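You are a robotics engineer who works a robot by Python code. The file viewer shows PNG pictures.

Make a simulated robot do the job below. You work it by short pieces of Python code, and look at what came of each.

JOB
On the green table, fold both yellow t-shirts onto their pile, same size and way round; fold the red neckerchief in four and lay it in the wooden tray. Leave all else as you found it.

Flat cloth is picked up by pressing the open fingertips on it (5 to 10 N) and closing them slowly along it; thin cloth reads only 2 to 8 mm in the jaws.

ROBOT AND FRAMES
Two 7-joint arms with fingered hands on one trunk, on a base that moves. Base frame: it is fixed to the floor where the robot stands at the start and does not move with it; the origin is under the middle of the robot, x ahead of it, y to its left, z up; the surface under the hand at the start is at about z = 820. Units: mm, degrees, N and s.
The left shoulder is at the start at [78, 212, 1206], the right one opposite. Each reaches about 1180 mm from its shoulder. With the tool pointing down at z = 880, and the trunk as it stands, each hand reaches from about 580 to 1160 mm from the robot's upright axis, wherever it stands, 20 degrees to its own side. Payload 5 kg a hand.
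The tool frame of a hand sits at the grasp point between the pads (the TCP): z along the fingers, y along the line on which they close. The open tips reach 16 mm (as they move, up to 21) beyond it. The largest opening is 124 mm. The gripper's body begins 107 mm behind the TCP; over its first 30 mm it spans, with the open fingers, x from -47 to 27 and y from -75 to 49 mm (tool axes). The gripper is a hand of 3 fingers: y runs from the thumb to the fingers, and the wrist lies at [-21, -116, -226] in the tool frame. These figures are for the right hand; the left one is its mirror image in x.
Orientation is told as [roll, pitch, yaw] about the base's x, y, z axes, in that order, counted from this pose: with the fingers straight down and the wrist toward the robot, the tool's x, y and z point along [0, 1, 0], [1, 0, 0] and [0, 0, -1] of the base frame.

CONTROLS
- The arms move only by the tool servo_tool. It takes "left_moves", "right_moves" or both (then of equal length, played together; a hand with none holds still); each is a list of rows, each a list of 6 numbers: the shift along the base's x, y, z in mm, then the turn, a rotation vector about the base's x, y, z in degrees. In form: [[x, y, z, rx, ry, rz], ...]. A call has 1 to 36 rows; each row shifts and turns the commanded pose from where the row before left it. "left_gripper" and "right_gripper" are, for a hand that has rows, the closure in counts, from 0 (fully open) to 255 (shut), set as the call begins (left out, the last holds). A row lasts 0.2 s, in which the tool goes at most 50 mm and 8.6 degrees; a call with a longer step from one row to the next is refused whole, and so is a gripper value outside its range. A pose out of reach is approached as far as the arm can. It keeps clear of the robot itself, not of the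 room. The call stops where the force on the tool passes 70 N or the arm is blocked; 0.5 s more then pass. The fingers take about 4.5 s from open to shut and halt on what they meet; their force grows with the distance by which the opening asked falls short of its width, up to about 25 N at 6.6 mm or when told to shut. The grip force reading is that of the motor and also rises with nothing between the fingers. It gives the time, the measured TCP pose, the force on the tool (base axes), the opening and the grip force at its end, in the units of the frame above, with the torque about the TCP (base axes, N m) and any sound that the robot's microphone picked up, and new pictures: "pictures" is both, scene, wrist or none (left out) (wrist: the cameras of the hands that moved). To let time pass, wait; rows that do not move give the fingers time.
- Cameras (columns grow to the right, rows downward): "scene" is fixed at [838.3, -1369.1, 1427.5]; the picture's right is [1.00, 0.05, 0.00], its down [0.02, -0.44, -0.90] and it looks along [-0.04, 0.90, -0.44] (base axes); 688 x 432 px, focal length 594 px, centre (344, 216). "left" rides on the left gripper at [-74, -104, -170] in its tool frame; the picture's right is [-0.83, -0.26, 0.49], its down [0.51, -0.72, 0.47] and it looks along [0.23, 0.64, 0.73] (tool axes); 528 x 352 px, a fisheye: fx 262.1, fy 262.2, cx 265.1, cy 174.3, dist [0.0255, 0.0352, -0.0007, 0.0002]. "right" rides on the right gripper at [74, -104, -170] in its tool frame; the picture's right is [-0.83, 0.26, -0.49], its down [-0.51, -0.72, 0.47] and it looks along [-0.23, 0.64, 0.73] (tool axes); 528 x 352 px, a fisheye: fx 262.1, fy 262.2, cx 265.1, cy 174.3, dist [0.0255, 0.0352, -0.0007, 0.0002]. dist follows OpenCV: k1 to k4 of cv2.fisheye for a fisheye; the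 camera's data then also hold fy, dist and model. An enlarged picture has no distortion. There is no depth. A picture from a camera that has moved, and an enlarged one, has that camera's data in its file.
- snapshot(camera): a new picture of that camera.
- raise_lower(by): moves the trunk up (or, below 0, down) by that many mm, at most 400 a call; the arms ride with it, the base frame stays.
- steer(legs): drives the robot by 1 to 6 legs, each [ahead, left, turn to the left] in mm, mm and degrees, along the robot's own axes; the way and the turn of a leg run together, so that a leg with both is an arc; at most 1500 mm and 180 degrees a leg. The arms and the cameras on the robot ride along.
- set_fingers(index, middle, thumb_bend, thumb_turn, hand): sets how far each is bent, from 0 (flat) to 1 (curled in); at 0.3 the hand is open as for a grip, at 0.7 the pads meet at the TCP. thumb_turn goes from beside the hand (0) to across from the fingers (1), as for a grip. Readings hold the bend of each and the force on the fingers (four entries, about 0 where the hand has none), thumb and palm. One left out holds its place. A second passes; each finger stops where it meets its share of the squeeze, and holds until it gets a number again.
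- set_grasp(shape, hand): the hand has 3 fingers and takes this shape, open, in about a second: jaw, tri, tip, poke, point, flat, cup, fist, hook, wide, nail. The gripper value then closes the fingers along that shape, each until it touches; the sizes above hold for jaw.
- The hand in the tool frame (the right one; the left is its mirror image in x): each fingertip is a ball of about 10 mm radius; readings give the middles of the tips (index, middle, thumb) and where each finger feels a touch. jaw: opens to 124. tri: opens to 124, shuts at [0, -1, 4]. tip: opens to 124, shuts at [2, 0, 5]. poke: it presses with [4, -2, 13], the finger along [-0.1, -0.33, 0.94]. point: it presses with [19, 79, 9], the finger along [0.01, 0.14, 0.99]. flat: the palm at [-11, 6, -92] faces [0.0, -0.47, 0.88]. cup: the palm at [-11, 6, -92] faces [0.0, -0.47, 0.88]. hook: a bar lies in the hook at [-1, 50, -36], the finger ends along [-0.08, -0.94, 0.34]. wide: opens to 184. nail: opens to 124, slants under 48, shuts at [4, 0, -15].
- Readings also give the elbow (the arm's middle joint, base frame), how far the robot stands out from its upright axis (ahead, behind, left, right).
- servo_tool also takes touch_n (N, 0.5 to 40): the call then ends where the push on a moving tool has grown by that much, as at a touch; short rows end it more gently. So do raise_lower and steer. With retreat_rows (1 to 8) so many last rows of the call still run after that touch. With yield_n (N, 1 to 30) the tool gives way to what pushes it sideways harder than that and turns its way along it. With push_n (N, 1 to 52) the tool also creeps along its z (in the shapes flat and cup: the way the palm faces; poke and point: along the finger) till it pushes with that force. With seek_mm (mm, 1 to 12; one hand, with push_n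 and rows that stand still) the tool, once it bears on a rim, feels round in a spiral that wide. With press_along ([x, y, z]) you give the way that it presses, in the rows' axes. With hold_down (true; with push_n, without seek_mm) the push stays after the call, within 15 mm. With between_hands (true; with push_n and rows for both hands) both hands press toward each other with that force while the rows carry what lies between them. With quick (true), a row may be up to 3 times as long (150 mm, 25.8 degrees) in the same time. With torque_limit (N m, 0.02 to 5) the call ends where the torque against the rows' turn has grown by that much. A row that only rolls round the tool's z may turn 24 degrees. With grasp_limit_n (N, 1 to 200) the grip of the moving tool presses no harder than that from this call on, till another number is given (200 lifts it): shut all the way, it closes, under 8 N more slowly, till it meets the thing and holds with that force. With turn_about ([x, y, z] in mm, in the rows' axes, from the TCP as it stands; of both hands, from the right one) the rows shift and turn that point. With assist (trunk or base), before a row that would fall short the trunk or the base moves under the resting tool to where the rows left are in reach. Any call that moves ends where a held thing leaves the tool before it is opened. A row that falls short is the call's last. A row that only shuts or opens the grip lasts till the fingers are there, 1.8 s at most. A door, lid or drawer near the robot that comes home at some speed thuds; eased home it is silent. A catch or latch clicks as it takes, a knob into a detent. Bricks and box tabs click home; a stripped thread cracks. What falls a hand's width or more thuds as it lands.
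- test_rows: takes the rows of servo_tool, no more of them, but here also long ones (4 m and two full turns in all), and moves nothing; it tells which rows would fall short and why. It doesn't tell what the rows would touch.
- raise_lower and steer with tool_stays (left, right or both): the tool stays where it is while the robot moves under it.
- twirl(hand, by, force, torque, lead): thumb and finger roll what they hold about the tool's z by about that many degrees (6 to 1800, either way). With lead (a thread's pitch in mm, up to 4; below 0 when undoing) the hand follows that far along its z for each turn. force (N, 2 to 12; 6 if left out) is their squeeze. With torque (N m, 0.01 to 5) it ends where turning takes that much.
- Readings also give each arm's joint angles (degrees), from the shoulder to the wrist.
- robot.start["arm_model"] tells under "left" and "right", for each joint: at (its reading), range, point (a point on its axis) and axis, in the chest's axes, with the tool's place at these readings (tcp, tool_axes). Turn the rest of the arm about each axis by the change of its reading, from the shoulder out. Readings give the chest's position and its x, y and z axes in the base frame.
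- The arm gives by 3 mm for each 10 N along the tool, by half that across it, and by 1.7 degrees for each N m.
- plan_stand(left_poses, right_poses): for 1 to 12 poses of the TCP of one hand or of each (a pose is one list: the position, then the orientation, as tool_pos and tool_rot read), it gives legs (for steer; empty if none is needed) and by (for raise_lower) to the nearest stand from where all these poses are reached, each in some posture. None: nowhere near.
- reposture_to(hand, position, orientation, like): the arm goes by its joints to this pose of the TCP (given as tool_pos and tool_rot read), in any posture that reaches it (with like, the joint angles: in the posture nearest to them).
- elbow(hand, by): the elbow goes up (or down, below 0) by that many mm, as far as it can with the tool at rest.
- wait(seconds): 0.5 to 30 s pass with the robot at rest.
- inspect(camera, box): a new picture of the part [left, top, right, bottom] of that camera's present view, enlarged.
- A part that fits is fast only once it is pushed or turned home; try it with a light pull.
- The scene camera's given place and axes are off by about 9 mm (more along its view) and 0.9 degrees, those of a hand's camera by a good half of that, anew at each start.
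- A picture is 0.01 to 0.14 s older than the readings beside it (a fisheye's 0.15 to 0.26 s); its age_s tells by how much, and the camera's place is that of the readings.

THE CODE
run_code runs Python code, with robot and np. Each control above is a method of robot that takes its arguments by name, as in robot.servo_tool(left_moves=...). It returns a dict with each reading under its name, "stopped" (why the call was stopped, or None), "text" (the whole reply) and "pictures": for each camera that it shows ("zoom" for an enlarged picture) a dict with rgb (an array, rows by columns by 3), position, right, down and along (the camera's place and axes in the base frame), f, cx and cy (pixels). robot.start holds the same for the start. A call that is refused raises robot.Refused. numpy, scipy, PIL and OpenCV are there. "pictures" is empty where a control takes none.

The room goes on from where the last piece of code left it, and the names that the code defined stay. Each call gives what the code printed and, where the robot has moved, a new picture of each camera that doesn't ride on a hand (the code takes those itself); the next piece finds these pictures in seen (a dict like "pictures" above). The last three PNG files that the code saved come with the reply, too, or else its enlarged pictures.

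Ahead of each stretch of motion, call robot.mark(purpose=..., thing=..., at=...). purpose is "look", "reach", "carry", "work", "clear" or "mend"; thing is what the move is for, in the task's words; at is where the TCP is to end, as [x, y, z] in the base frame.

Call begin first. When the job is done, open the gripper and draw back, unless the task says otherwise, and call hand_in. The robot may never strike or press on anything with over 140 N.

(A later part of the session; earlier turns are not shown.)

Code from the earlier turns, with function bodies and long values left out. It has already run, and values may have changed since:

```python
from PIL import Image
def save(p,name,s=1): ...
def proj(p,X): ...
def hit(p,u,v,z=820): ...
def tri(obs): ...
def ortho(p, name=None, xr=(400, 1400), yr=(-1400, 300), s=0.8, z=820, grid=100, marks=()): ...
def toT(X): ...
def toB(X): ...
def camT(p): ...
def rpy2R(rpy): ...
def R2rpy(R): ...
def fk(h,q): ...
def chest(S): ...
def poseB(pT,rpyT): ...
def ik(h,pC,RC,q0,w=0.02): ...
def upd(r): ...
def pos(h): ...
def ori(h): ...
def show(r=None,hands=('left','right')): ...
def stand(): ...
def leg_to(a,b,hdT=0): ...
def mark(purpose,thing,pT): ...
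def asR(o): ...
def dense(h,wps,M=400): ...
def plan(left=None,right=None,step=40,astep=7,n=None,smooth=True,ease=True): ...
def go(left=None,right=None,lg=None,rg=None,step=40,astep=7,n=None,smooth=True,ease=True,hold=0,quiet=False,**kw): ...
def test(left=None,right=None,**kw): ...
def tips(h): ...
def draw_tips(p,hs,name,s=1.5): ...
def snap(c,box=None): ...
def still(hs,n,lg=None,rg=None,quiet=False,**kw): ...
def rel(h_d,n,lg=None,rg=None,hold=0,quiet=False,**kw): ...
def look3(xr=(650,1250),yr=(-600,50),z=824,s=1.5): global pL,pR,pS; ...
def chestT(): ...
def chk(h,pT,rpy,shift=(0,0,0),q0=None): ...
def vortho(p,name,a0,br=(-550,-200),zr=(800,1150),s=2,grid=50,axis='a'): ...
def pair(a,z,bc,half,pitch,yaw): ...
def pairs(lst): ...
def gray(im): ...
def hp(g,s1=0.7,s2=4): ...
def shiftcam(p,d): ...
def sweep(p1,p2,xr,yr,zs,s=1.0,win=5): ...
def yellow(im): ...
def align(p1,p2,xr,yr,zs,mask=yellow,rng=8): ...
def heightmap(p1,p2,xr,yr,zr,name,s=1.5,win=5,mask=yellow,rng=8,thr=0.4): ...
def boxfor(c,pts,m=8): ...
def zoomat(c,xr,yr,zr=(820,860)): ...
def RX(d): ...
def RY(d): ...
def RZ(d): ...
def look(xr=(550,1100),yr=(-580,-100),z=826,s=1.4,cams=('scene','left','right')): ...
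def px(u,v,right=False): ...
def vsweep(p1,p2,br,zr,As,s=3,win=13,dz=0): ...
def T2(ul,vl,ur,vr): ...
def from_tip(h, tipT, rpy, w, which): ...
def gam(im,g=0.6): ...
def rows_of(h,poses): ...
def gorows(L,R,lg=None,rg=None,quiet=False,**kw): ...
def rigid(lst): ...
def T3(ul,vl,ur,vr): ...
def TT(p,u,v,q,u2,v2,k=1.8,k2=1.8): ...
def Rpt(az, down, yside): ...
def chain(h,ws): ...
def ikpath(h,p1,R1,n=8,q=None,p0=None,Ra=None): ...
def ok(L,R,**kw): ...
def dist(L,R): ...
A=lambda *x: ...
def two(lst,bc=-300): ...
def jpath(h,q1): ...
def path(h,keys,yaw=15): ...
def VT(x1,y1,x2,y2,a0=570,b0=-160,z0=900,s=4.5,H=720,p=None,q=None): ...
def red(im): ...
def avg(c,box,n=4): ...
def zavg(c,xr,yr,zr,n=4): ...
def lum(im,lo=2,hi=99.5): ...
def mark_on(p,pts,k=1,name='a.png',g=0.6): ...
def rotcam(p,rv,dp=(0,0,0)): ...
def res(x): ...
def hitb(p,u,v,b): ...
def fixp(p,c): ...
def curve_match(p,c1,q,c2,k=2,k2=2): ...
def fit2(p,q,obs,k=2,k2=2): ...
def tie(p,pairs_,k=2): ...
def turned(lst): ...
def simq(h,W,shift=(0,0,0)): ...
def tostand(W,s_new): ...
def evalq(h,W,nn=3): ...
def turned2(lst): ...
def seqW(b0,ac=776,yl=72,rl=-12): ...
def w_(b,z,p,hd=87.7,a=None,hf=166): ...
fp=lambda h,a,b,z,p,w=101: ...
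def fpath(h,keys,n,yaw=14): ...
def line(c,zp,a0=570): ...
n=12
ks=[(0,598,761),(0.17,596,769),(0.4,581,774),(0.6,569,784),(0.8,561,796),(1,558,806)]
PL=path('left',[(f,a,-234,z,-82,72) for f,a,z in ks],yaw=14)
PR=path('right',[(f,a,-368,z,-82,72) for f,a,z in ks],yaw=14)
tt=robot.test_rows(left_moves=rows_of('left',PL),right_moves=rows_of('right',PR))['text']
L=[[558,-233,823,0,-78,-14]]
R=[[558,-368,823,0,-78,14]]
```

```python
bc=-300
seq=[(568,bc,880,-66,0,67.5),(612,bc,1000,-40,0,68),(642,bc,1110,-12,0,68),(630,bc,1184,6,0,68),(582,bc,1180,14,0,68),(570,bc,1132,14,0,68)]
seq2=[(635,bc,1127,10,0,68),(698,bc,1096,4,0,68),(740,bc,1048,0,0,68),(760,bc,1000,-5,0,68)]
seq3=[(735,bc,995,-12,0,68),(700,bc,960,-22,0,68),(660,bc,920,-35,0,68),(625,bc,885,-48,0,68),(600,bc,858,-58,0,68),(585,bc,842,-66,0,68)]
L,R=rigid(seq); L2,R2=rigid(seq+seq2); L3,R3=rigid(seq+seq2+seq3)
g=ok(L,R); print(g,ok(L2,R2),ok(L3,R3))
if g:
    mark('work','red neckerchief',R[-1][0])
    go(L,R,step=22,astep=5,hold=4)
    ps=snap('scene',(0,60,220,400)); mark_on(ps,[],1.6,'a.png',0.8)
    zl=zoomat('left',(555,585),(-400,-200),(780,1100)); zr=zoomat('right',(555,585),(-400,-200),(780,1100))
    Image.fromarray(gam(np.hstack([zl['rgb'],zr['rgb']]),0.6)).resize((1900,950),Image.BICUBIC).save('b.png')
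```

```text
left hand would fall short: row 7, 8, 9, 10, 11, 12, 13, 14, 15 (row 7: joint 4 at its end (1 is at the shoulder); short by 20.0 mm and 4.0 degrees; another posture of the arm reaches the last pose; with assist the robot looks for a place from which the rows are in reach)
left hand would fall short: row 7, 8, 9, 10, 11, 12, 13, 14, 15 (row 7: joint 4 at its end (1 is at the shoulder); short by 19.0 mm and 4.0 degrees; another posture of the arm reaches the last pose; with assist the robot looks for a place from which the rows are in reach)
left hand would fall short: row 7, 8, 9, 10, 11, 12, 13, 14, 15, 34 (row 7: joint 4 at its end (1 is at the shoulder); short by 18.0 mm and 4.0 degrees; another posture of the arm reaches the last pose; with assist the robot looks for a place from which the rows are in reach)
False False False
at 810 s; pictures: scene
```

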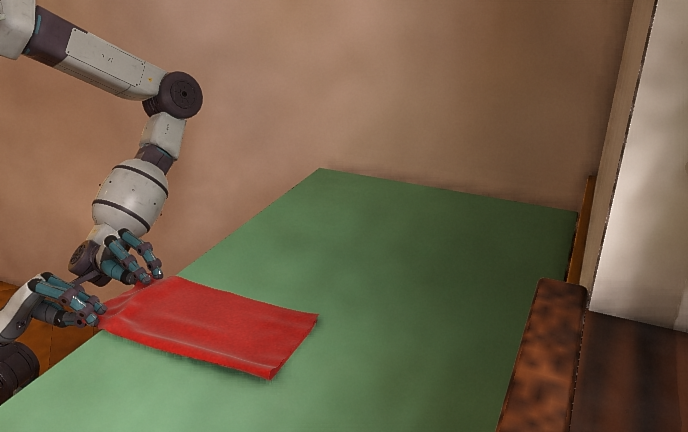

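```python
seq=[(580,bc,885,-64,0,67.5),(665,bc,1000,-32,0,68),(695,bc,1110,-2,0,68),(660,bc,1184,16,0,68),(598,bc,1180,28,0,68),(578,bc,1132,28,0,68)]
seq2=[(637,bc,1127,20,0,68),(698,bc,1096,8,0,68),(740,bc,1048,0,0,68),(760,bc,1000,-5,0,68)]
seq3=[(735,bc,995,-12,0,68),(700,bc,960,-24,0,68),(660,bc,920,-38,0,68),(625,bc,885,-52,0,68),(600,bc,858,-62,0,68),(585,bc,842,-68,0,68)]
L,R=rigid(seq); L2,R2=rigid(seq+seq2); L3,R3=rigid(seq+seq2+seq3)
g=ok(L,R); print(g,ok(L2,R2),ok(L3,R3))
simq('left',L3); simq('right',R3)
```

```text
True True True
left [ 580. -232.  885.] ([71.0, 59.0, -114.0, 127.0, -75.0, -82.0, 123.0], 0.0, 0.0, [303.0, 225.0, 1106.0])
left [ 665. -232. 1000.] ([99.0, 66.0, -104.0, 139.0, -8.0, -60.0, 104.0], 0.0, 0.0, [321.0, 255.0, 1234.0])
left [ 695. -232. 1110.] ([122.0, 62.0, -98.0, 128.0, 61.0, -61.0, 76.0], 0.0, 0.0, [360.0, 235.0, 1335.0])
left [ 660. -232. 1184.] ([128.0, 58.0, -93.0, 120.0, 90.0, -74.0, 66.0], 0.0, 0.0, [374.0, 220.0, 1372.0])
left [ 598. -232. 1180.] ([129.0, 59.0, -93.0, 122.0, 101.0, -79.0, 68.0], 0.0, 0.0, [368.0, 224.0, 1373.0])
left [ 578. -232. 1132.] ([126.0, 61.0, -96.0, 126.0, 96.0, -76.0, 70.0], 0.0, 0.0, [359.0, 233.0, 1356.0])
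left [ 637. -232. 1127.] ([125.0, 59.0, -96.0, 123.0, 89.0, -71.0, 68.0], 0.0, 0.0, [371.0, 225.0, 1355.0])
left [ 698. -232. 1096.] ([121.0, 59.0, -97.0, 121.0, 73.0, -63.0, 70.0], 0.0, 0.0, [379.0, 223.0, 1335.0])
left [ 740. -232. 1048.] ([116.0, 58.0, -99.0, 120.0, 59.0, -56.0, 74.0], 0.0, 0.0, [388.0, 218.0, 1309.0])
left [ 760. -232. 1000.] ([111.0, 57.0, -101.0, 118.0, 46.0, -51.0, 79.0], 0.0, 0.0, [392.0, 215.0, 1282.0])
left [ 735. -232.  995.] ([107.0, 60.0, -100.0, 125.0, 32.0, -52.0, 87.0], 0.0, 0.0, [371.0, 229.0, 1267.0])
left [ 700. -232.  960.] ([96.0, 63.0, -100.0, 131.0, 3.0, -55.0, 99.0], 0.0, 0.0, [341.0, 242.0, 1222.0])
left [ 660. -232.  920.] ([83.0, 64.0, -102.0, 133.0, -30.0, -60.0, 111.0], 0.0, 0.0, [313.0, 245.0, 1170.0])
left [ 625. -232.  885.] ([72.0, 62.0, -105.0, 129.0, -58.0, -69.0, 120.0], 0.0, 0.0, [297.0, 236.0, 1123.0])
left [ 600. -232.  858.] ([67.0, 58.0, -107.0, 123.0, -74.0, -77.0, 125.0], 0.0, 0.0, [294.0, 221.0, 1089.0])
left [ 585. -232.  842.] ([64.0, 56.0, -108.0, 118.0, -82.0, -82.0, 126.0], 0.0, 0.0, [291.0, 210.0, 1067.0])
right [ 580. -368.  885.] ([22.0, 34.0, -56.0, 123.0, -84.0, -49.0, 98.0], 0.0, 0.0, [121.0, -834.0, 881.0])
right [ 665. -368. 1000.] ([49.0, 32.0, -51.0, 135.0, -9.0, -75.0, 61.0], 0.0, 0.0, [313.0, -821.0, 929.0])
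right [ 695. -368. 1110.] ([70.0, 21.0, -37.0, 124.0, 33.0, -106.0, 57.0], 0.0, 0.0, [458.0, -744.0, 1011.0])
right [ 660. -368. 1184.] ([86.0, 24.0, -41.0, 117.0, 62.0, -114.0, 72.0], 0.0, 0.0, [517.0, -764.0, 1124.0])
right [ 598. -368. 1180.] ([89.0, 27.0, -46.0, 119.0, 78.0, -114.0, 82.0], 0.0, 0.0, [516.0, -788.0, 1149.0])
right [ 578. -368. 1132.] ([84.0, 29.0, -47.0, 123.0, 75.0, -112.0, 83.0], 0.0, 0.0, [497.0, -801.0, 1117.0])
right [ 637. -368. 1127.] ([85.0, 29.0, -49.0, 120.0, 66.0, -107.0, 76.0], 0.0, 0.0, [498.0, -803.0, 1122.0])
right [ 698. -368. 1096.] ([83.0, 31.0, -52.0, 118.0, 52.0, -98.0, 70.0], 0.0, 0.0, [486.0, -814.0, 1110.0])
right [ 740. -368. 1048.] ([79.0, 32.0, -55.0, 117.0, 41.0, -88.0, 67.0], 0.0, 0.0, [468.0, -823.0, 1085.0])
right [ 760. -368. 1000.] ([75.0, 33.0, -58.0, 115.0, 33.0, -81.0, 66.0], 0.0, 0.0, [449.0, -827.0, 1060.0])
right [ 735. -368.  995.] ([72.0, 35.0, -60.0, 122.0, 23.0, -79.0, 70.0], 0.0, 0.0, [428.0, -843.0, 1047.0])
right [ 700. -368.  960.] ([65.0, 38.0, -65.0, 128.0, 2.0, -74.0, 75.0], 0.0, 0.0, [382.0, -862.0, 1013.0])
right [ 660. -368.  920.] ([54.0, 40.0, -70.0, 130.0, -26.0, -68.0, 82.0], 0.0, 0.0, [321.0, -873.0, 972.0])
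right [ 625. -368.  885.] ([46.0, 40.0, -74.0, 126.0, -55.0, -64.0, 94.0], 0.0, 0.0, [268.0, -875.0, 944.0])
right [ 600. -368.  858.] ([42.0, 40.0, -78.0, 120.0, -75.0, -65.0, 104.0], 0.0, 0.0, [244.0, -870.0, 930.0])
right [ 585. -368.  842.] ([41.0, 39.0, -80.0, 115.0, -86.0, -68.0, 109.0], 0.0, 0.0, [235.0, -865.0, 922.0])
at 810 s; pictures: scene
```

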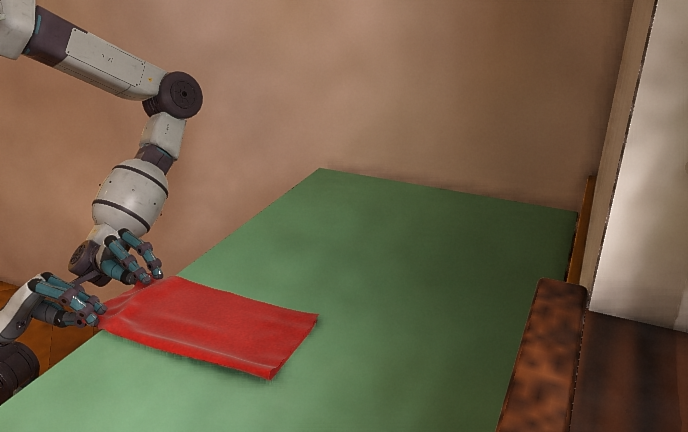

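```python
seq=[(580,bc,885,-64,0,67.5),(665,bc,1000,-32,0,68),(695,bc,1110,-4,0,68),(655,bc,1180,12,0,68),(582,bc,1178,20,0,68)]
L,R=rigid(seq)
if ok(L,R):
    mark('work','red neckerchief',R[-1][0])
    go(L,R,step=20,astep=5,hold=4)
    ps=snap('scene',(0,60,260,400)); mark_on(ps,[],2,'a.png',0.8)
    zl=zoomat('left',(555,585),(-400,-200),(800,1130)); zr=zoomat('right',(555,585),(-400,-200),(800,1130))
    Image.fromarray(gam(np.hstack([zl['rgb'],zr['rgb']]),0.6)).resize((1900,950),Image.BICUBIC).save('b.png')
```

```text
t 816.8 stopped: None
  left [ 582.5 -232.5 1177.2] [-15.   19.7  -3.4] F [-0.3 -1.3  0. ] w 0.0 gf 16.3 ff [0.0, 0.0, 0.0, 0.1, 0.1, 0.1] q [132.  62. -95. 129.  94. -75.  72.] el [ 343.  239. 1377.]
  right [ 582.2 -368.2 1177.7] [14.5 19.6  3.1] F [ 0.3  0.8 -0.4] w 0.0 gf 15.4 ff [0.0, 0.0, 0.0, 0.0, 0.1, 0.0] q [  90.   30.  -48.  126.   73. -111.   85.] el [ 510. -807. 1160.]
at 820 s; pictures: scene, a.png, b.png
```

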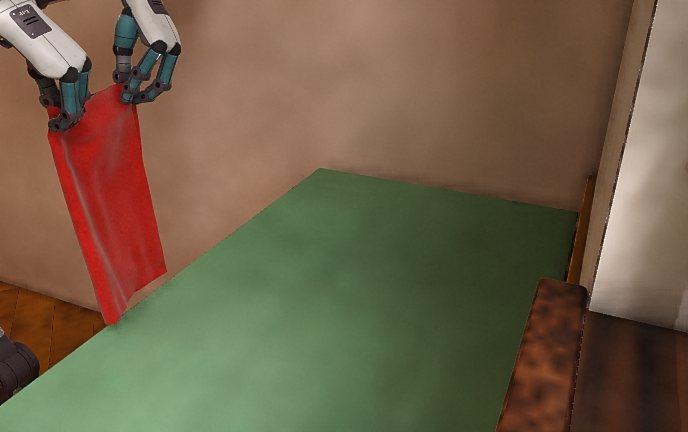

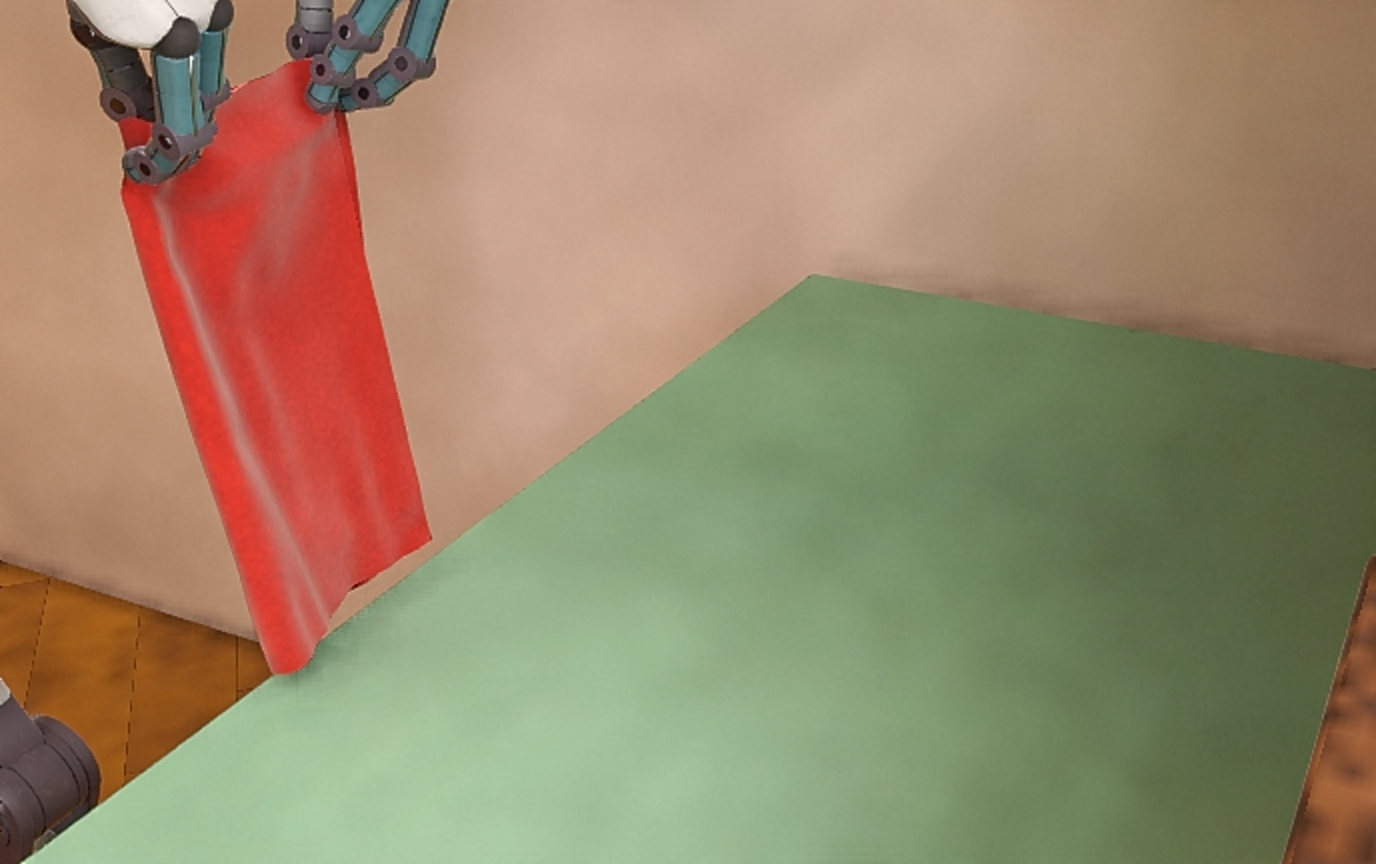

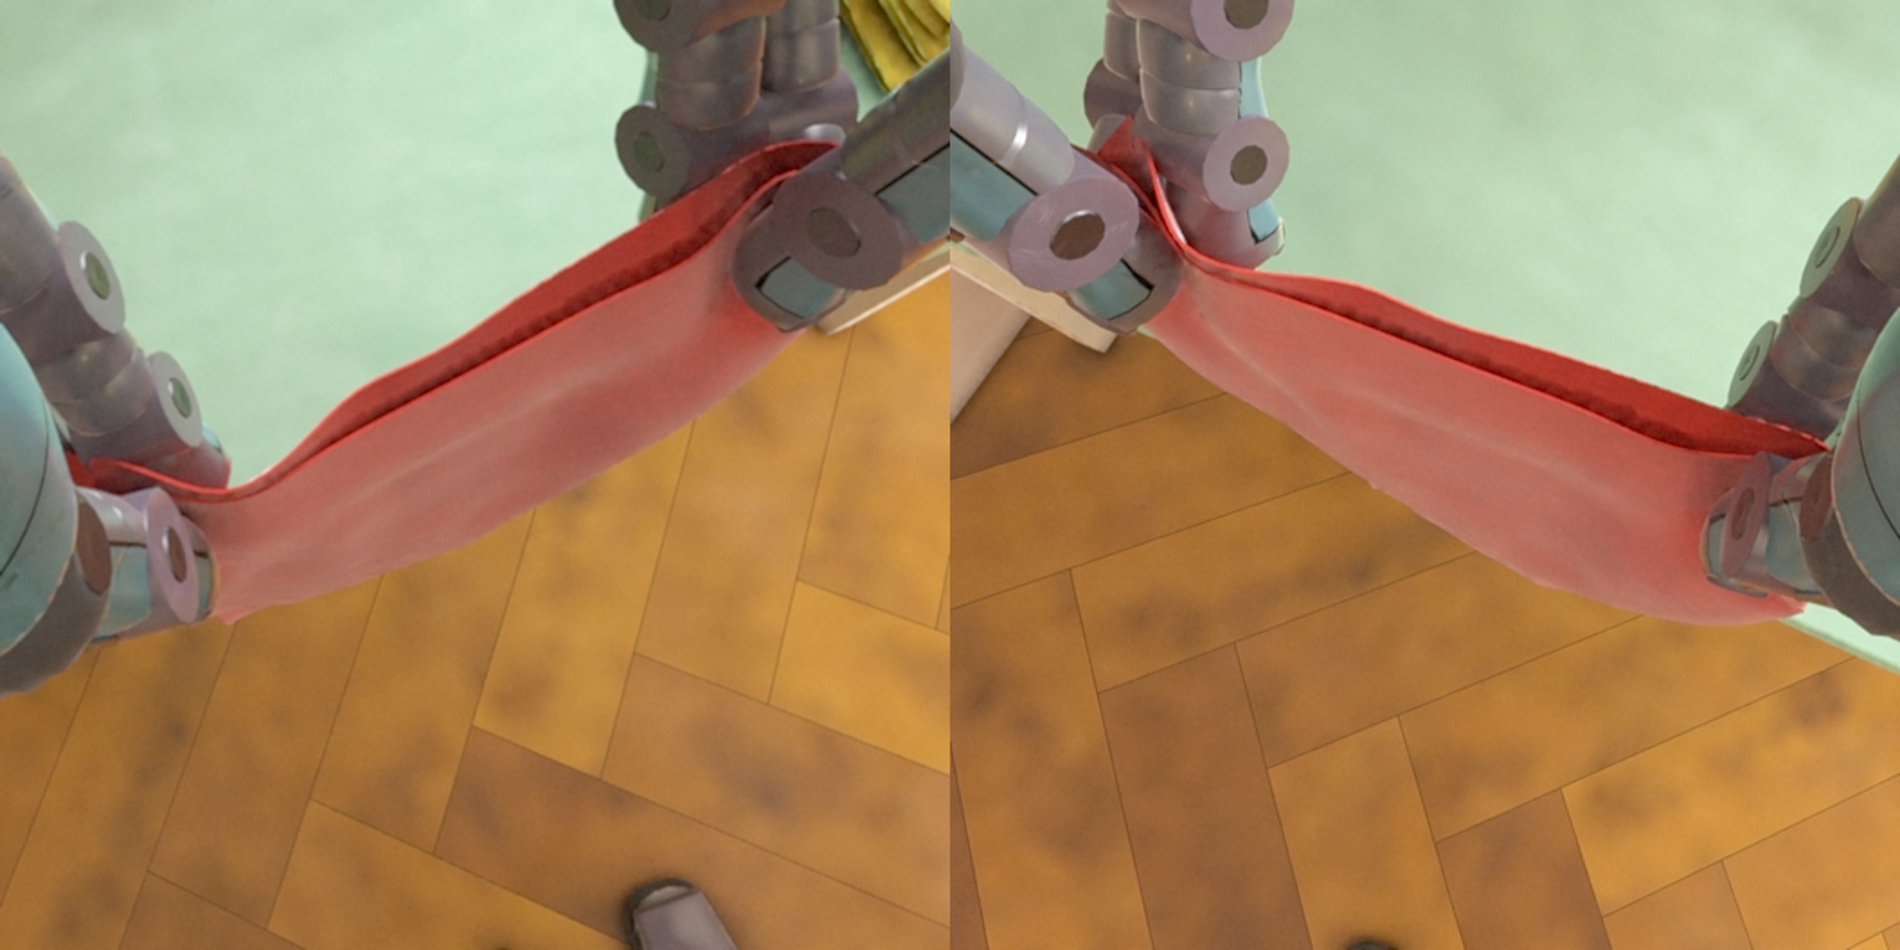

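```python
for uv,b in (((288,674),-385),((431,540),-212)): print(hitb(rotcam(ps,(0,0,0),(-3,0,0)),uv[0]/2,uv[1]/2,b).round())
seq=[(564,bc,1168,22,0,68),(562,bc,1130,22,0,68),(632,bc,1124,16,0,68),(696,bc,1093,6,0,68),(738,bc,1046,0,0,68),(756,bc,1000,-5,0,68)]
L,R=rigid(seq)
if ok(L,R):
    mark('work','red neckerchief',R[-1][0])
    go(L,R,step=14,astep=4,hold=1)
    ps=zoomat('scene',(540,780),(-400,-200),(780,1000)); mark_on(ps,[],2,'a.png',0.8)
    zl=zoomat('left',(540,760),(-400,-200),(800,830)); zr=zoomat('right',(540,760),(-400,-200),(800,830))
    Image.fromarray(gam(np.hstack([ortho(zl,None,(520,780),(-420,-180),3,819,20),ortho(zr,None,(520,780),(-420,-180),3,819,20)]),0.7)).save('b.png')
    print(zl['position'],zr['position'])
```

```text
[ 615. -385.  834.]
[ 589. -212.  832.]
t 829.7 stopped: None
  left [ 755.8 -231.8 1000.7] [-13.2  -5.   -3.6] F [-0.8 -1.5 -0.1] w 0.0 gf 16.1 ff [0.1, 0.0, 0.0, 0.1, 0.0, 0.0] q [ 112.   57. -103.  119.   47.  -51.   79.] el [ 392.  215. 1291.]
  right [ 755.5 -367.3 1000.7] [13.4 -5.2  3.8] F [ 0.2  0.4 -0.1] w 0.0 gf 16.1 ff [0.1, 0.1, 0.1, 0.1, 0.0, 0.0] q [ 83.  37. -68. 116.  36. -76.  73.] el [ 463. -852. 1114.]
[ 634.81935662 -257.37031788 1174.68224   ] [ 631.98422619 -350.52236979 1172.3676    ]
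at 830 s; pictures: scene, a.png, b.png
```

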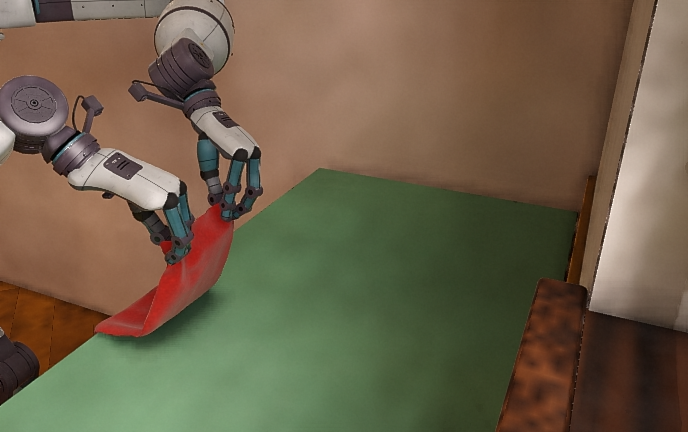

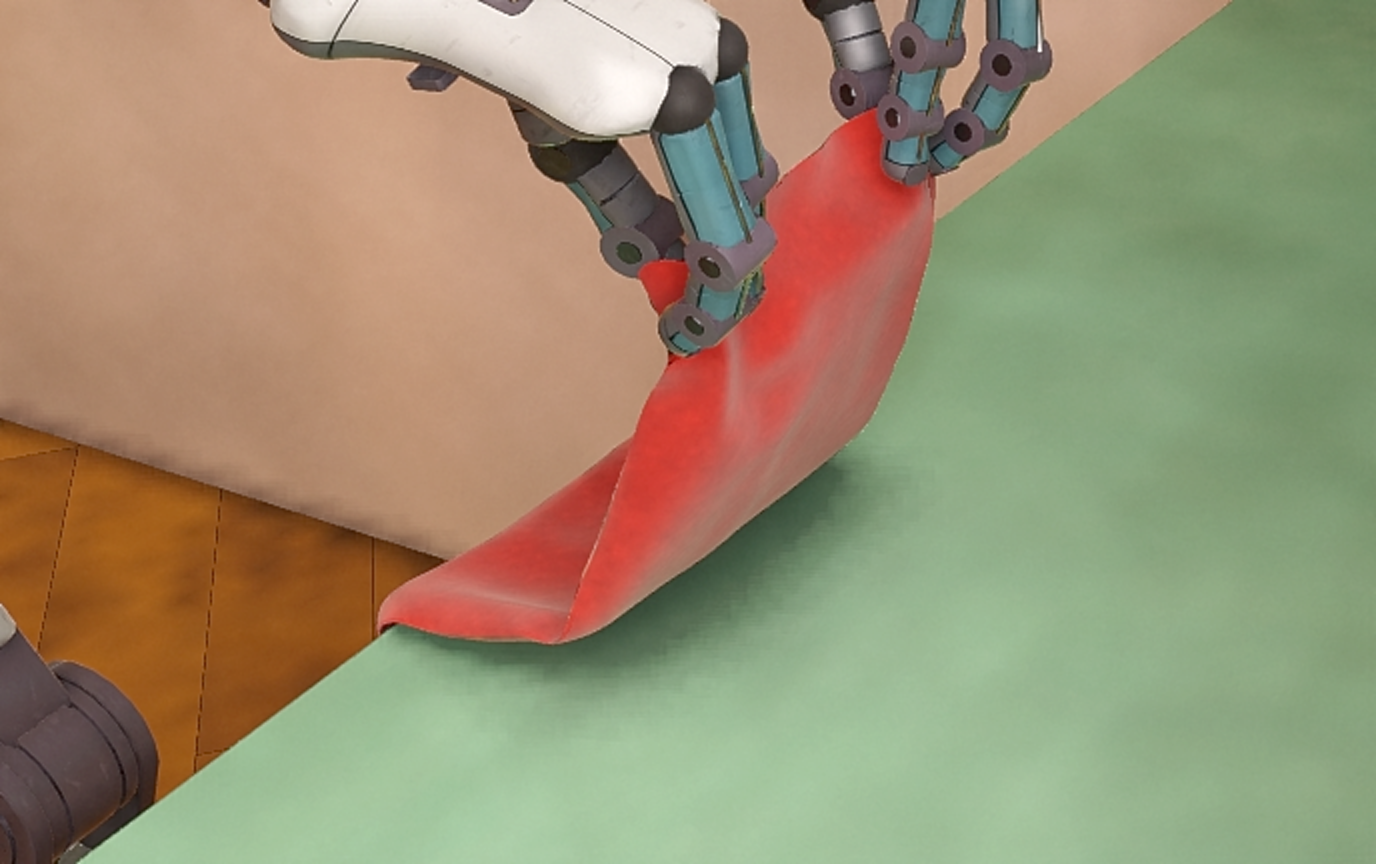

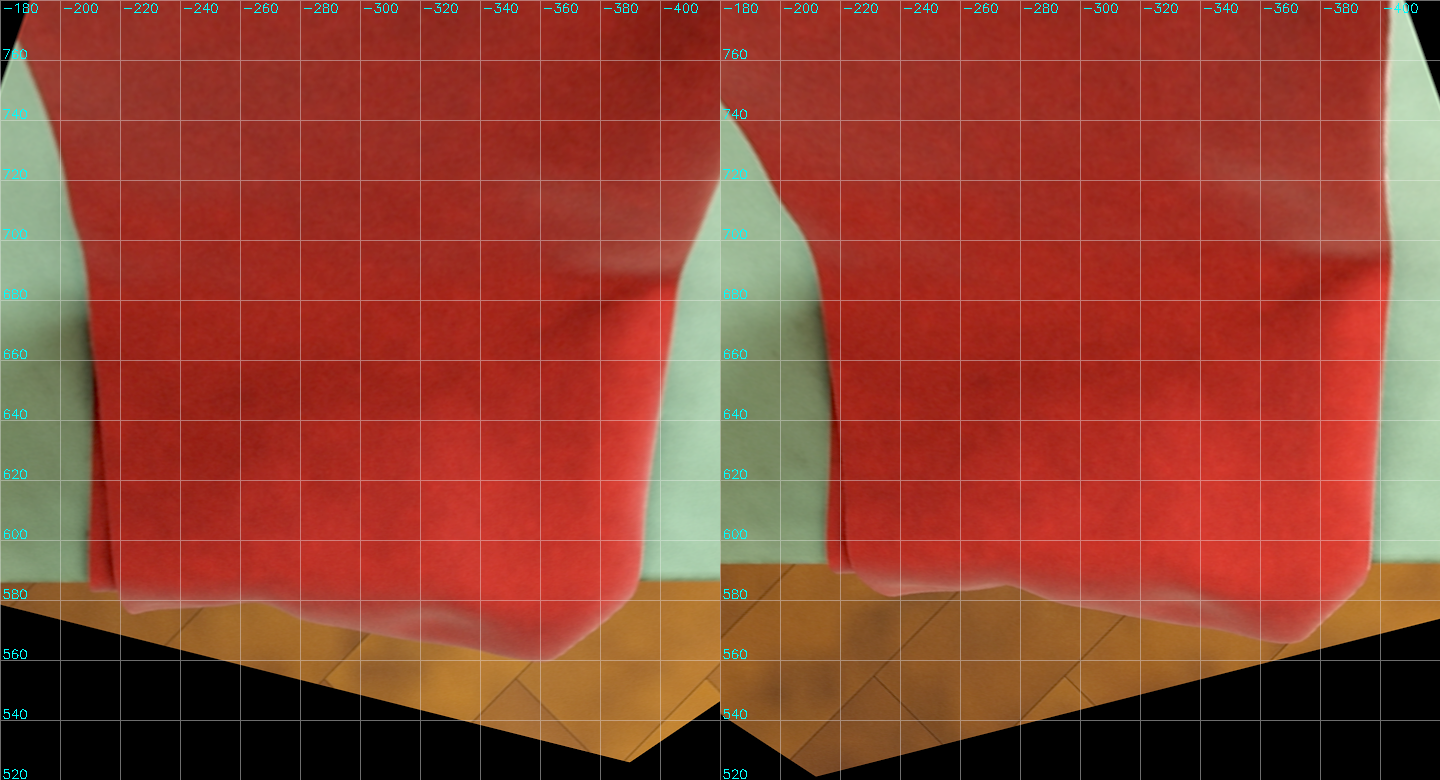

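```python
L,R=rigid([(798,bc,995,-5,0,68)])
if ok(L,R):
    mark('work','red neckerchief',R[-1][0])
    go(L,R,step=9,hold=1)
    ps=zoomat('scene',(540,820),(-400,-200),(780,1000)); mark_on(ps,[],1.6,'a.png',0.8)
    zl=zoomat('left',(540,760),(-400,-200),(800,830)); zr=zoomat('right',(540,760),(-400,-200),(800,830))
    Image.fromarray(gam(np.hstack([ortho(zl,None,(520,780),(-420,-180),3,819,20),ortho(zr,None,(520,780),(-420,-180),3,819,20)]),0.7)).save('b.png')
    print(zl['position'],zr['position'])
```

```text
t 831.5 stopped: None
  left [ 797.5 -232.   994.9] [-13.4  -5.6  -3.6] F [-0.8 -1.6 -0.1] w 0.0 gf 16.2 ff [0.1, 0.0, 0.1, 0.0, 0.1, 0.0] q [ 113.   54. -103.  113.   48.  -48.   77.] el [ 411.  200. 1289.]
  right [ 798.5 -368.   994.5] [13.2 -5.6  3.3] F [-0.1  1.  -0.4] w 0.0 gf 16.6 ff [0.0, 0.0, 0.0, 0.0, 0.1, 0.1] q [ 84.  35. -68. 110.  37. -73.  70.] el [ 474. -839. 1116.]
[ 674.86341542 -256.93104313 1167.78836   ] [ 674.0858441  -349.44385267 1165.19804   ]
at 834 s; pictures: scene, a.png, b.png
```

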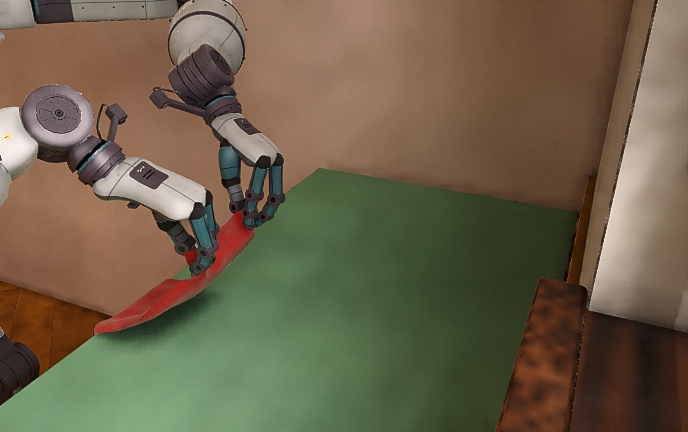

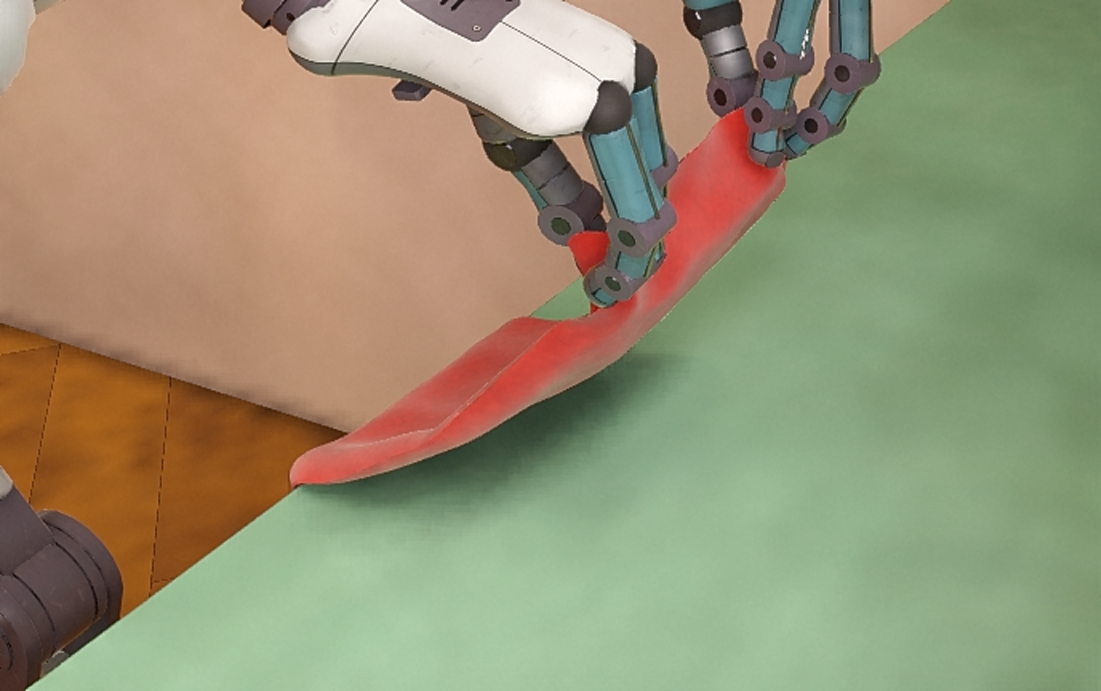

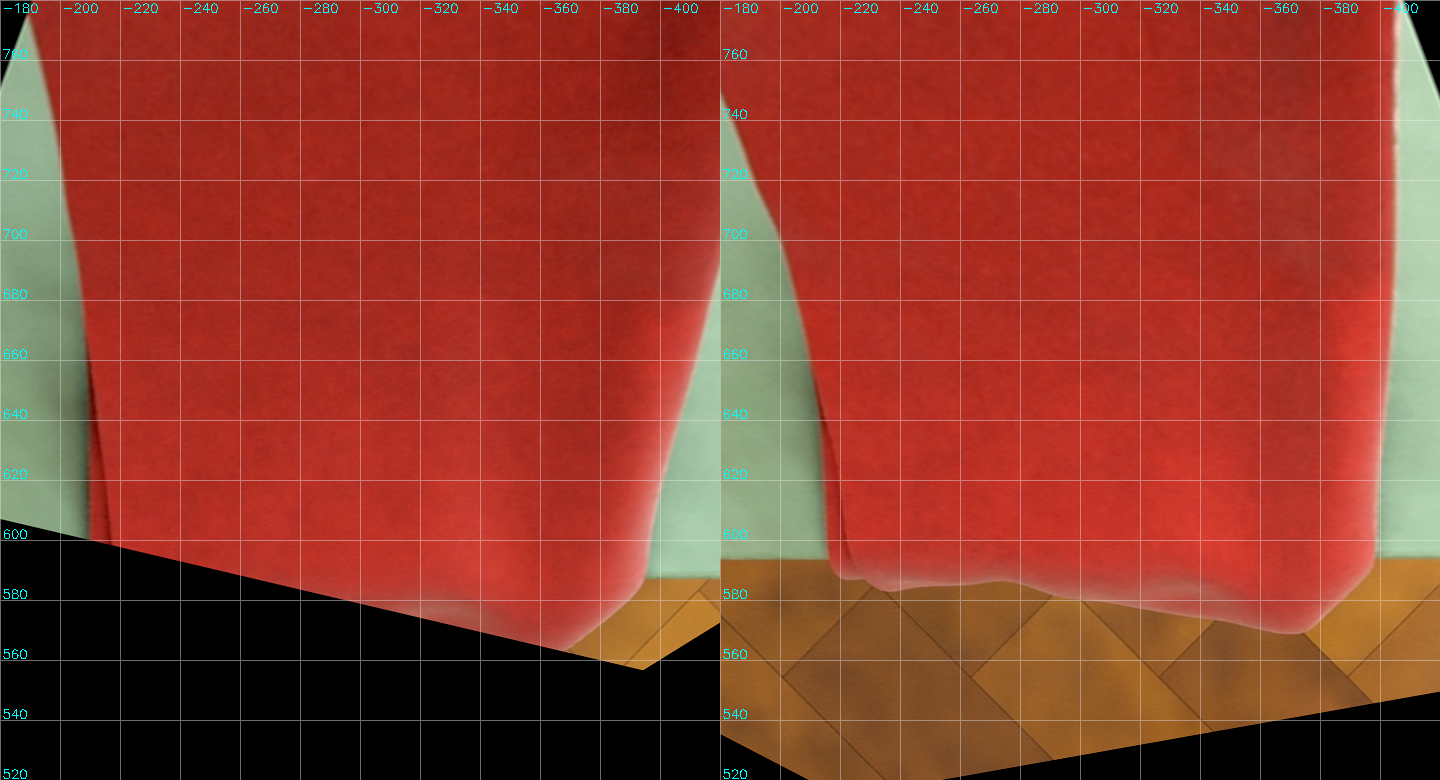

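```python
zs=snap('scene',(85,225,235,345)); mark_on(zs,list(tips('right')),2,'a.png',0.8)
zz=snap('right'); Image.fromarray(gam(zz['rgb'],0.7)).resize((1584,1056),Image.BICUBIC).save('b.png')
```

```text
at 834 s; pictures: a.png, b.png
```

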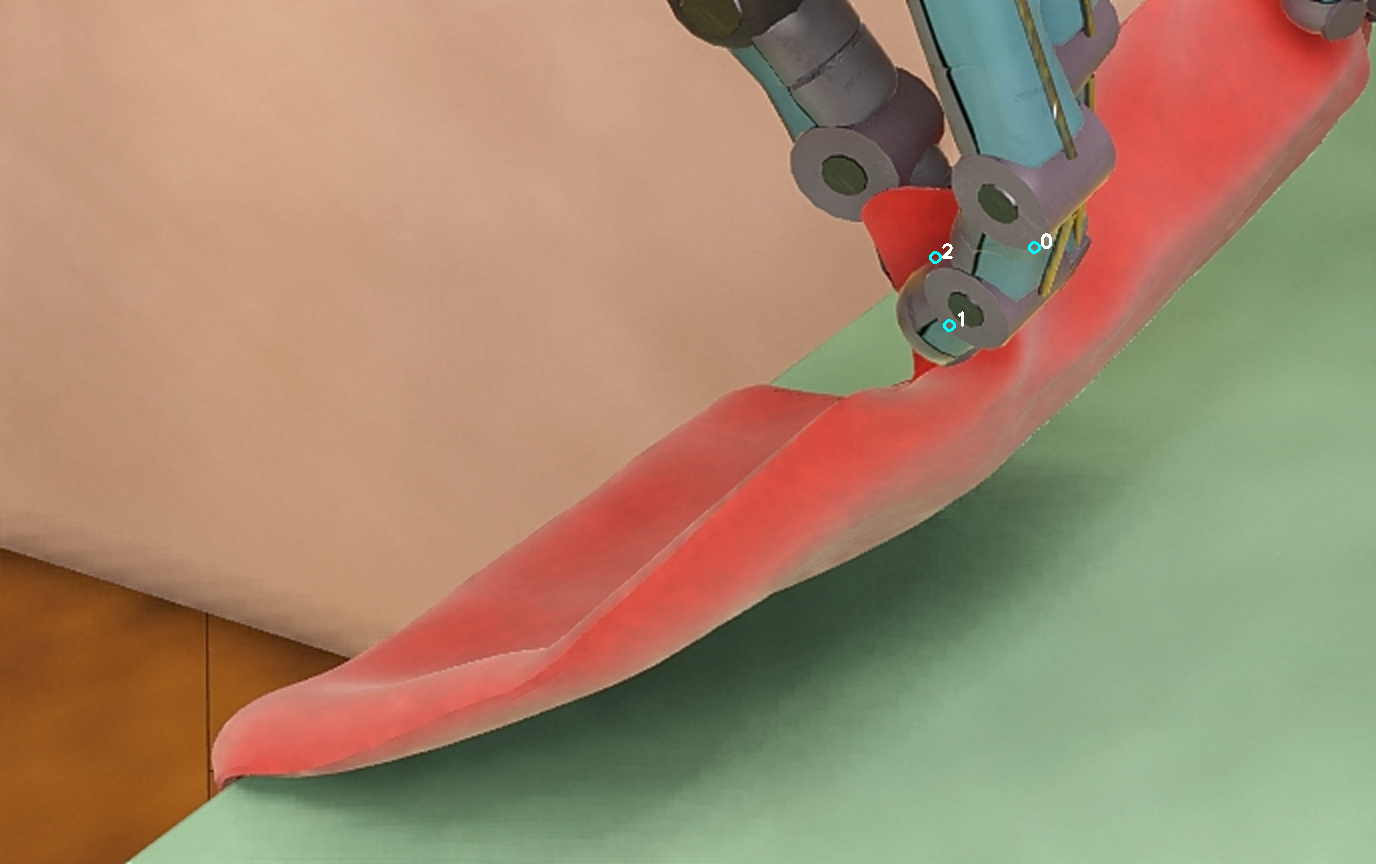

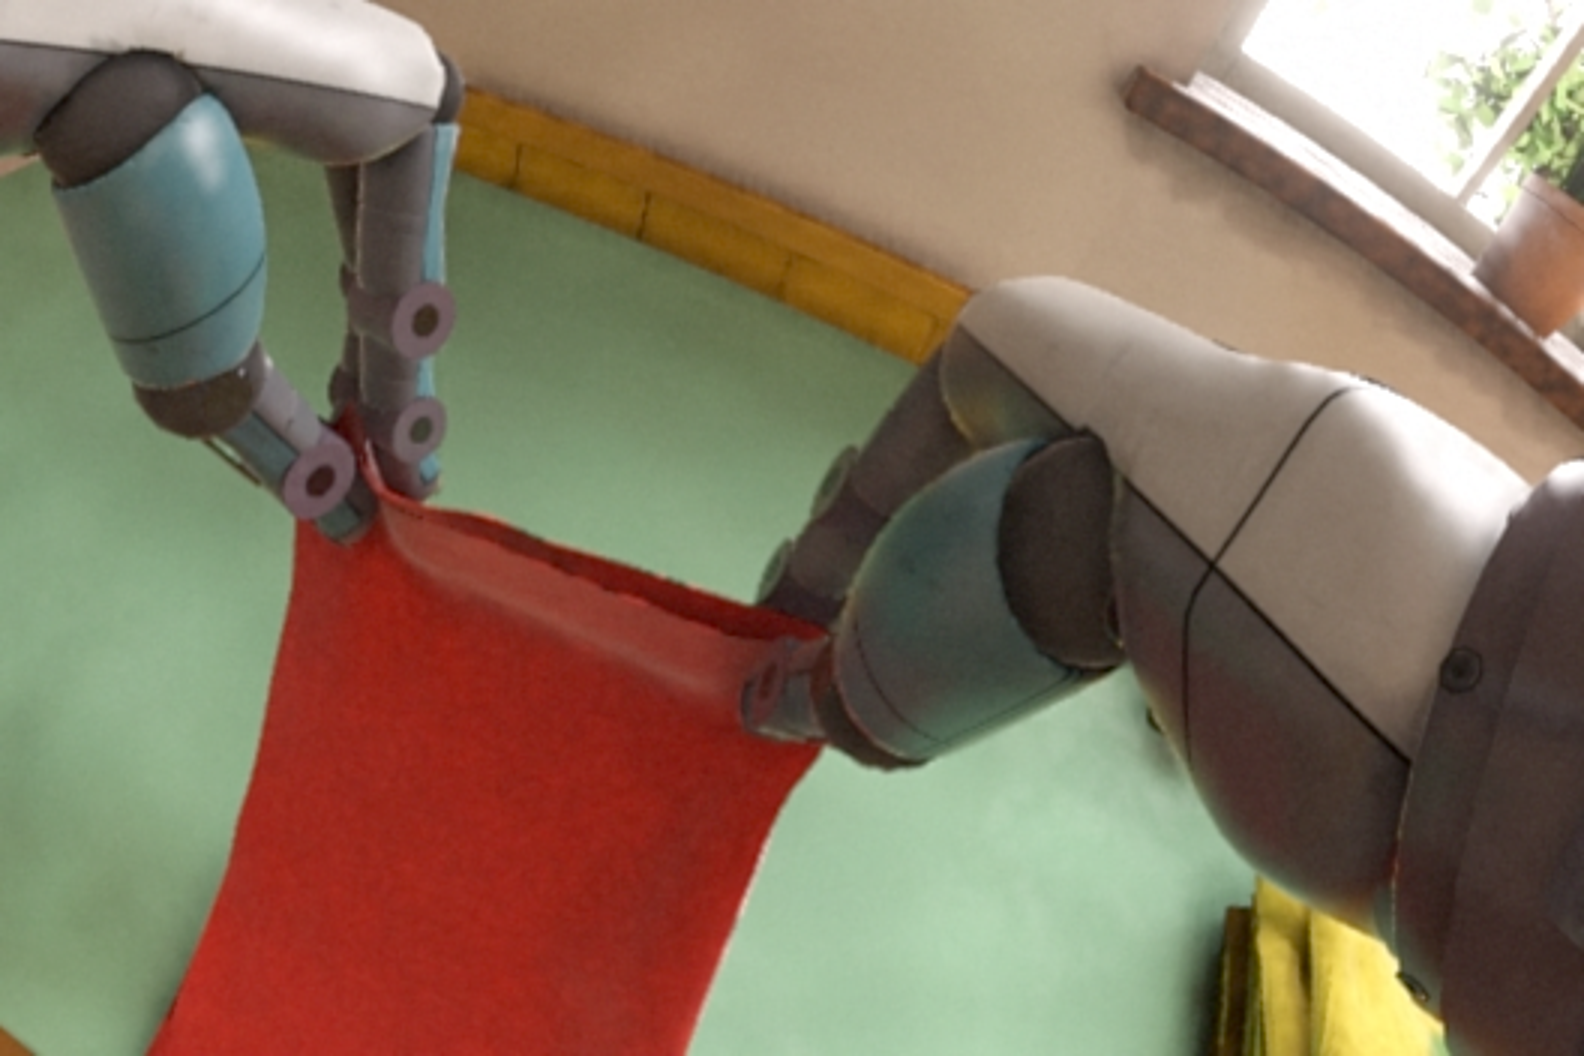

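```python
pts=np.array([hitb(zs,u/2,v/2,b) for u,v,b in [(225,778,-396),(400,735,-398),(540,680,-399),(700,540,-397),(840,400,-393),(905,380,-390),(925,290,-385)]]); print(pts.round(),np.linalg.norm(np.diff(pts,axis=0),axis=1).sum())
L,R=rigid([(840,bc,980,-2,0,68)])
if ok(L,R):
    mark('work','red neckerchief',R[-1][0])
    go(L,R,step=8,hold=1)
    ps=zoomat('scene',(540,820),(-400,-200),(780,1000)); mark_on(ps,[],1.6,'a.png',0.8)
    zl=zoomat('left',(540,760),(-400,-200),(800,830)); zr=zoomat('right',(540,760),(-400,-200),(800,830))
    Image.fromarray(gam(np.hstack([ortho(zl,None,(520,780),(-420,-180),2.5,819,20),ortho(zr,None,(520,780),(-420,-180),2.5,819,20),ortho(ps,None,(520,780),(-420,-180),2.5,819,20)]),0.7)).save('b.png')
```

```text
[[ 586. -396.  816.]
 [ 648. -398.  849.]
 [ 694. -399.  878.]
 [ 744. -397.  927.]
 [ 783. -393.  969.]
 [ 798. -390.  976.]
 [ 801. -385.  995.]] 288.8293009765373
t 835.8 stopped: None
  left [ 840.4 -232.1  979.8] [-13.6  -2.6  -3.3] F [-0.5 -1.6 -0.1] w 0.0 gf 15.9 ff [0.1, 0.1, 0.1, 0.0, 0.0, 0.0] q [ 112.   50. -103.  104.   56.  -46.   71.] el [ 438.  177. 1286.]
  right [ 839.7 -368.3  979.8] [13.4 -2.4  3.3] F [ 0.   0.8 -0.2] w 0.0 gf 15.9 ff [0.0, 0.0, 0.0, 0.0, 0.1, 0.1] q [ 85.  32. -67. 101.  41. -71.  65.] el [ 487. -818. 1116.]
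at 840 s; pictures: scene, a.png, b.png
```

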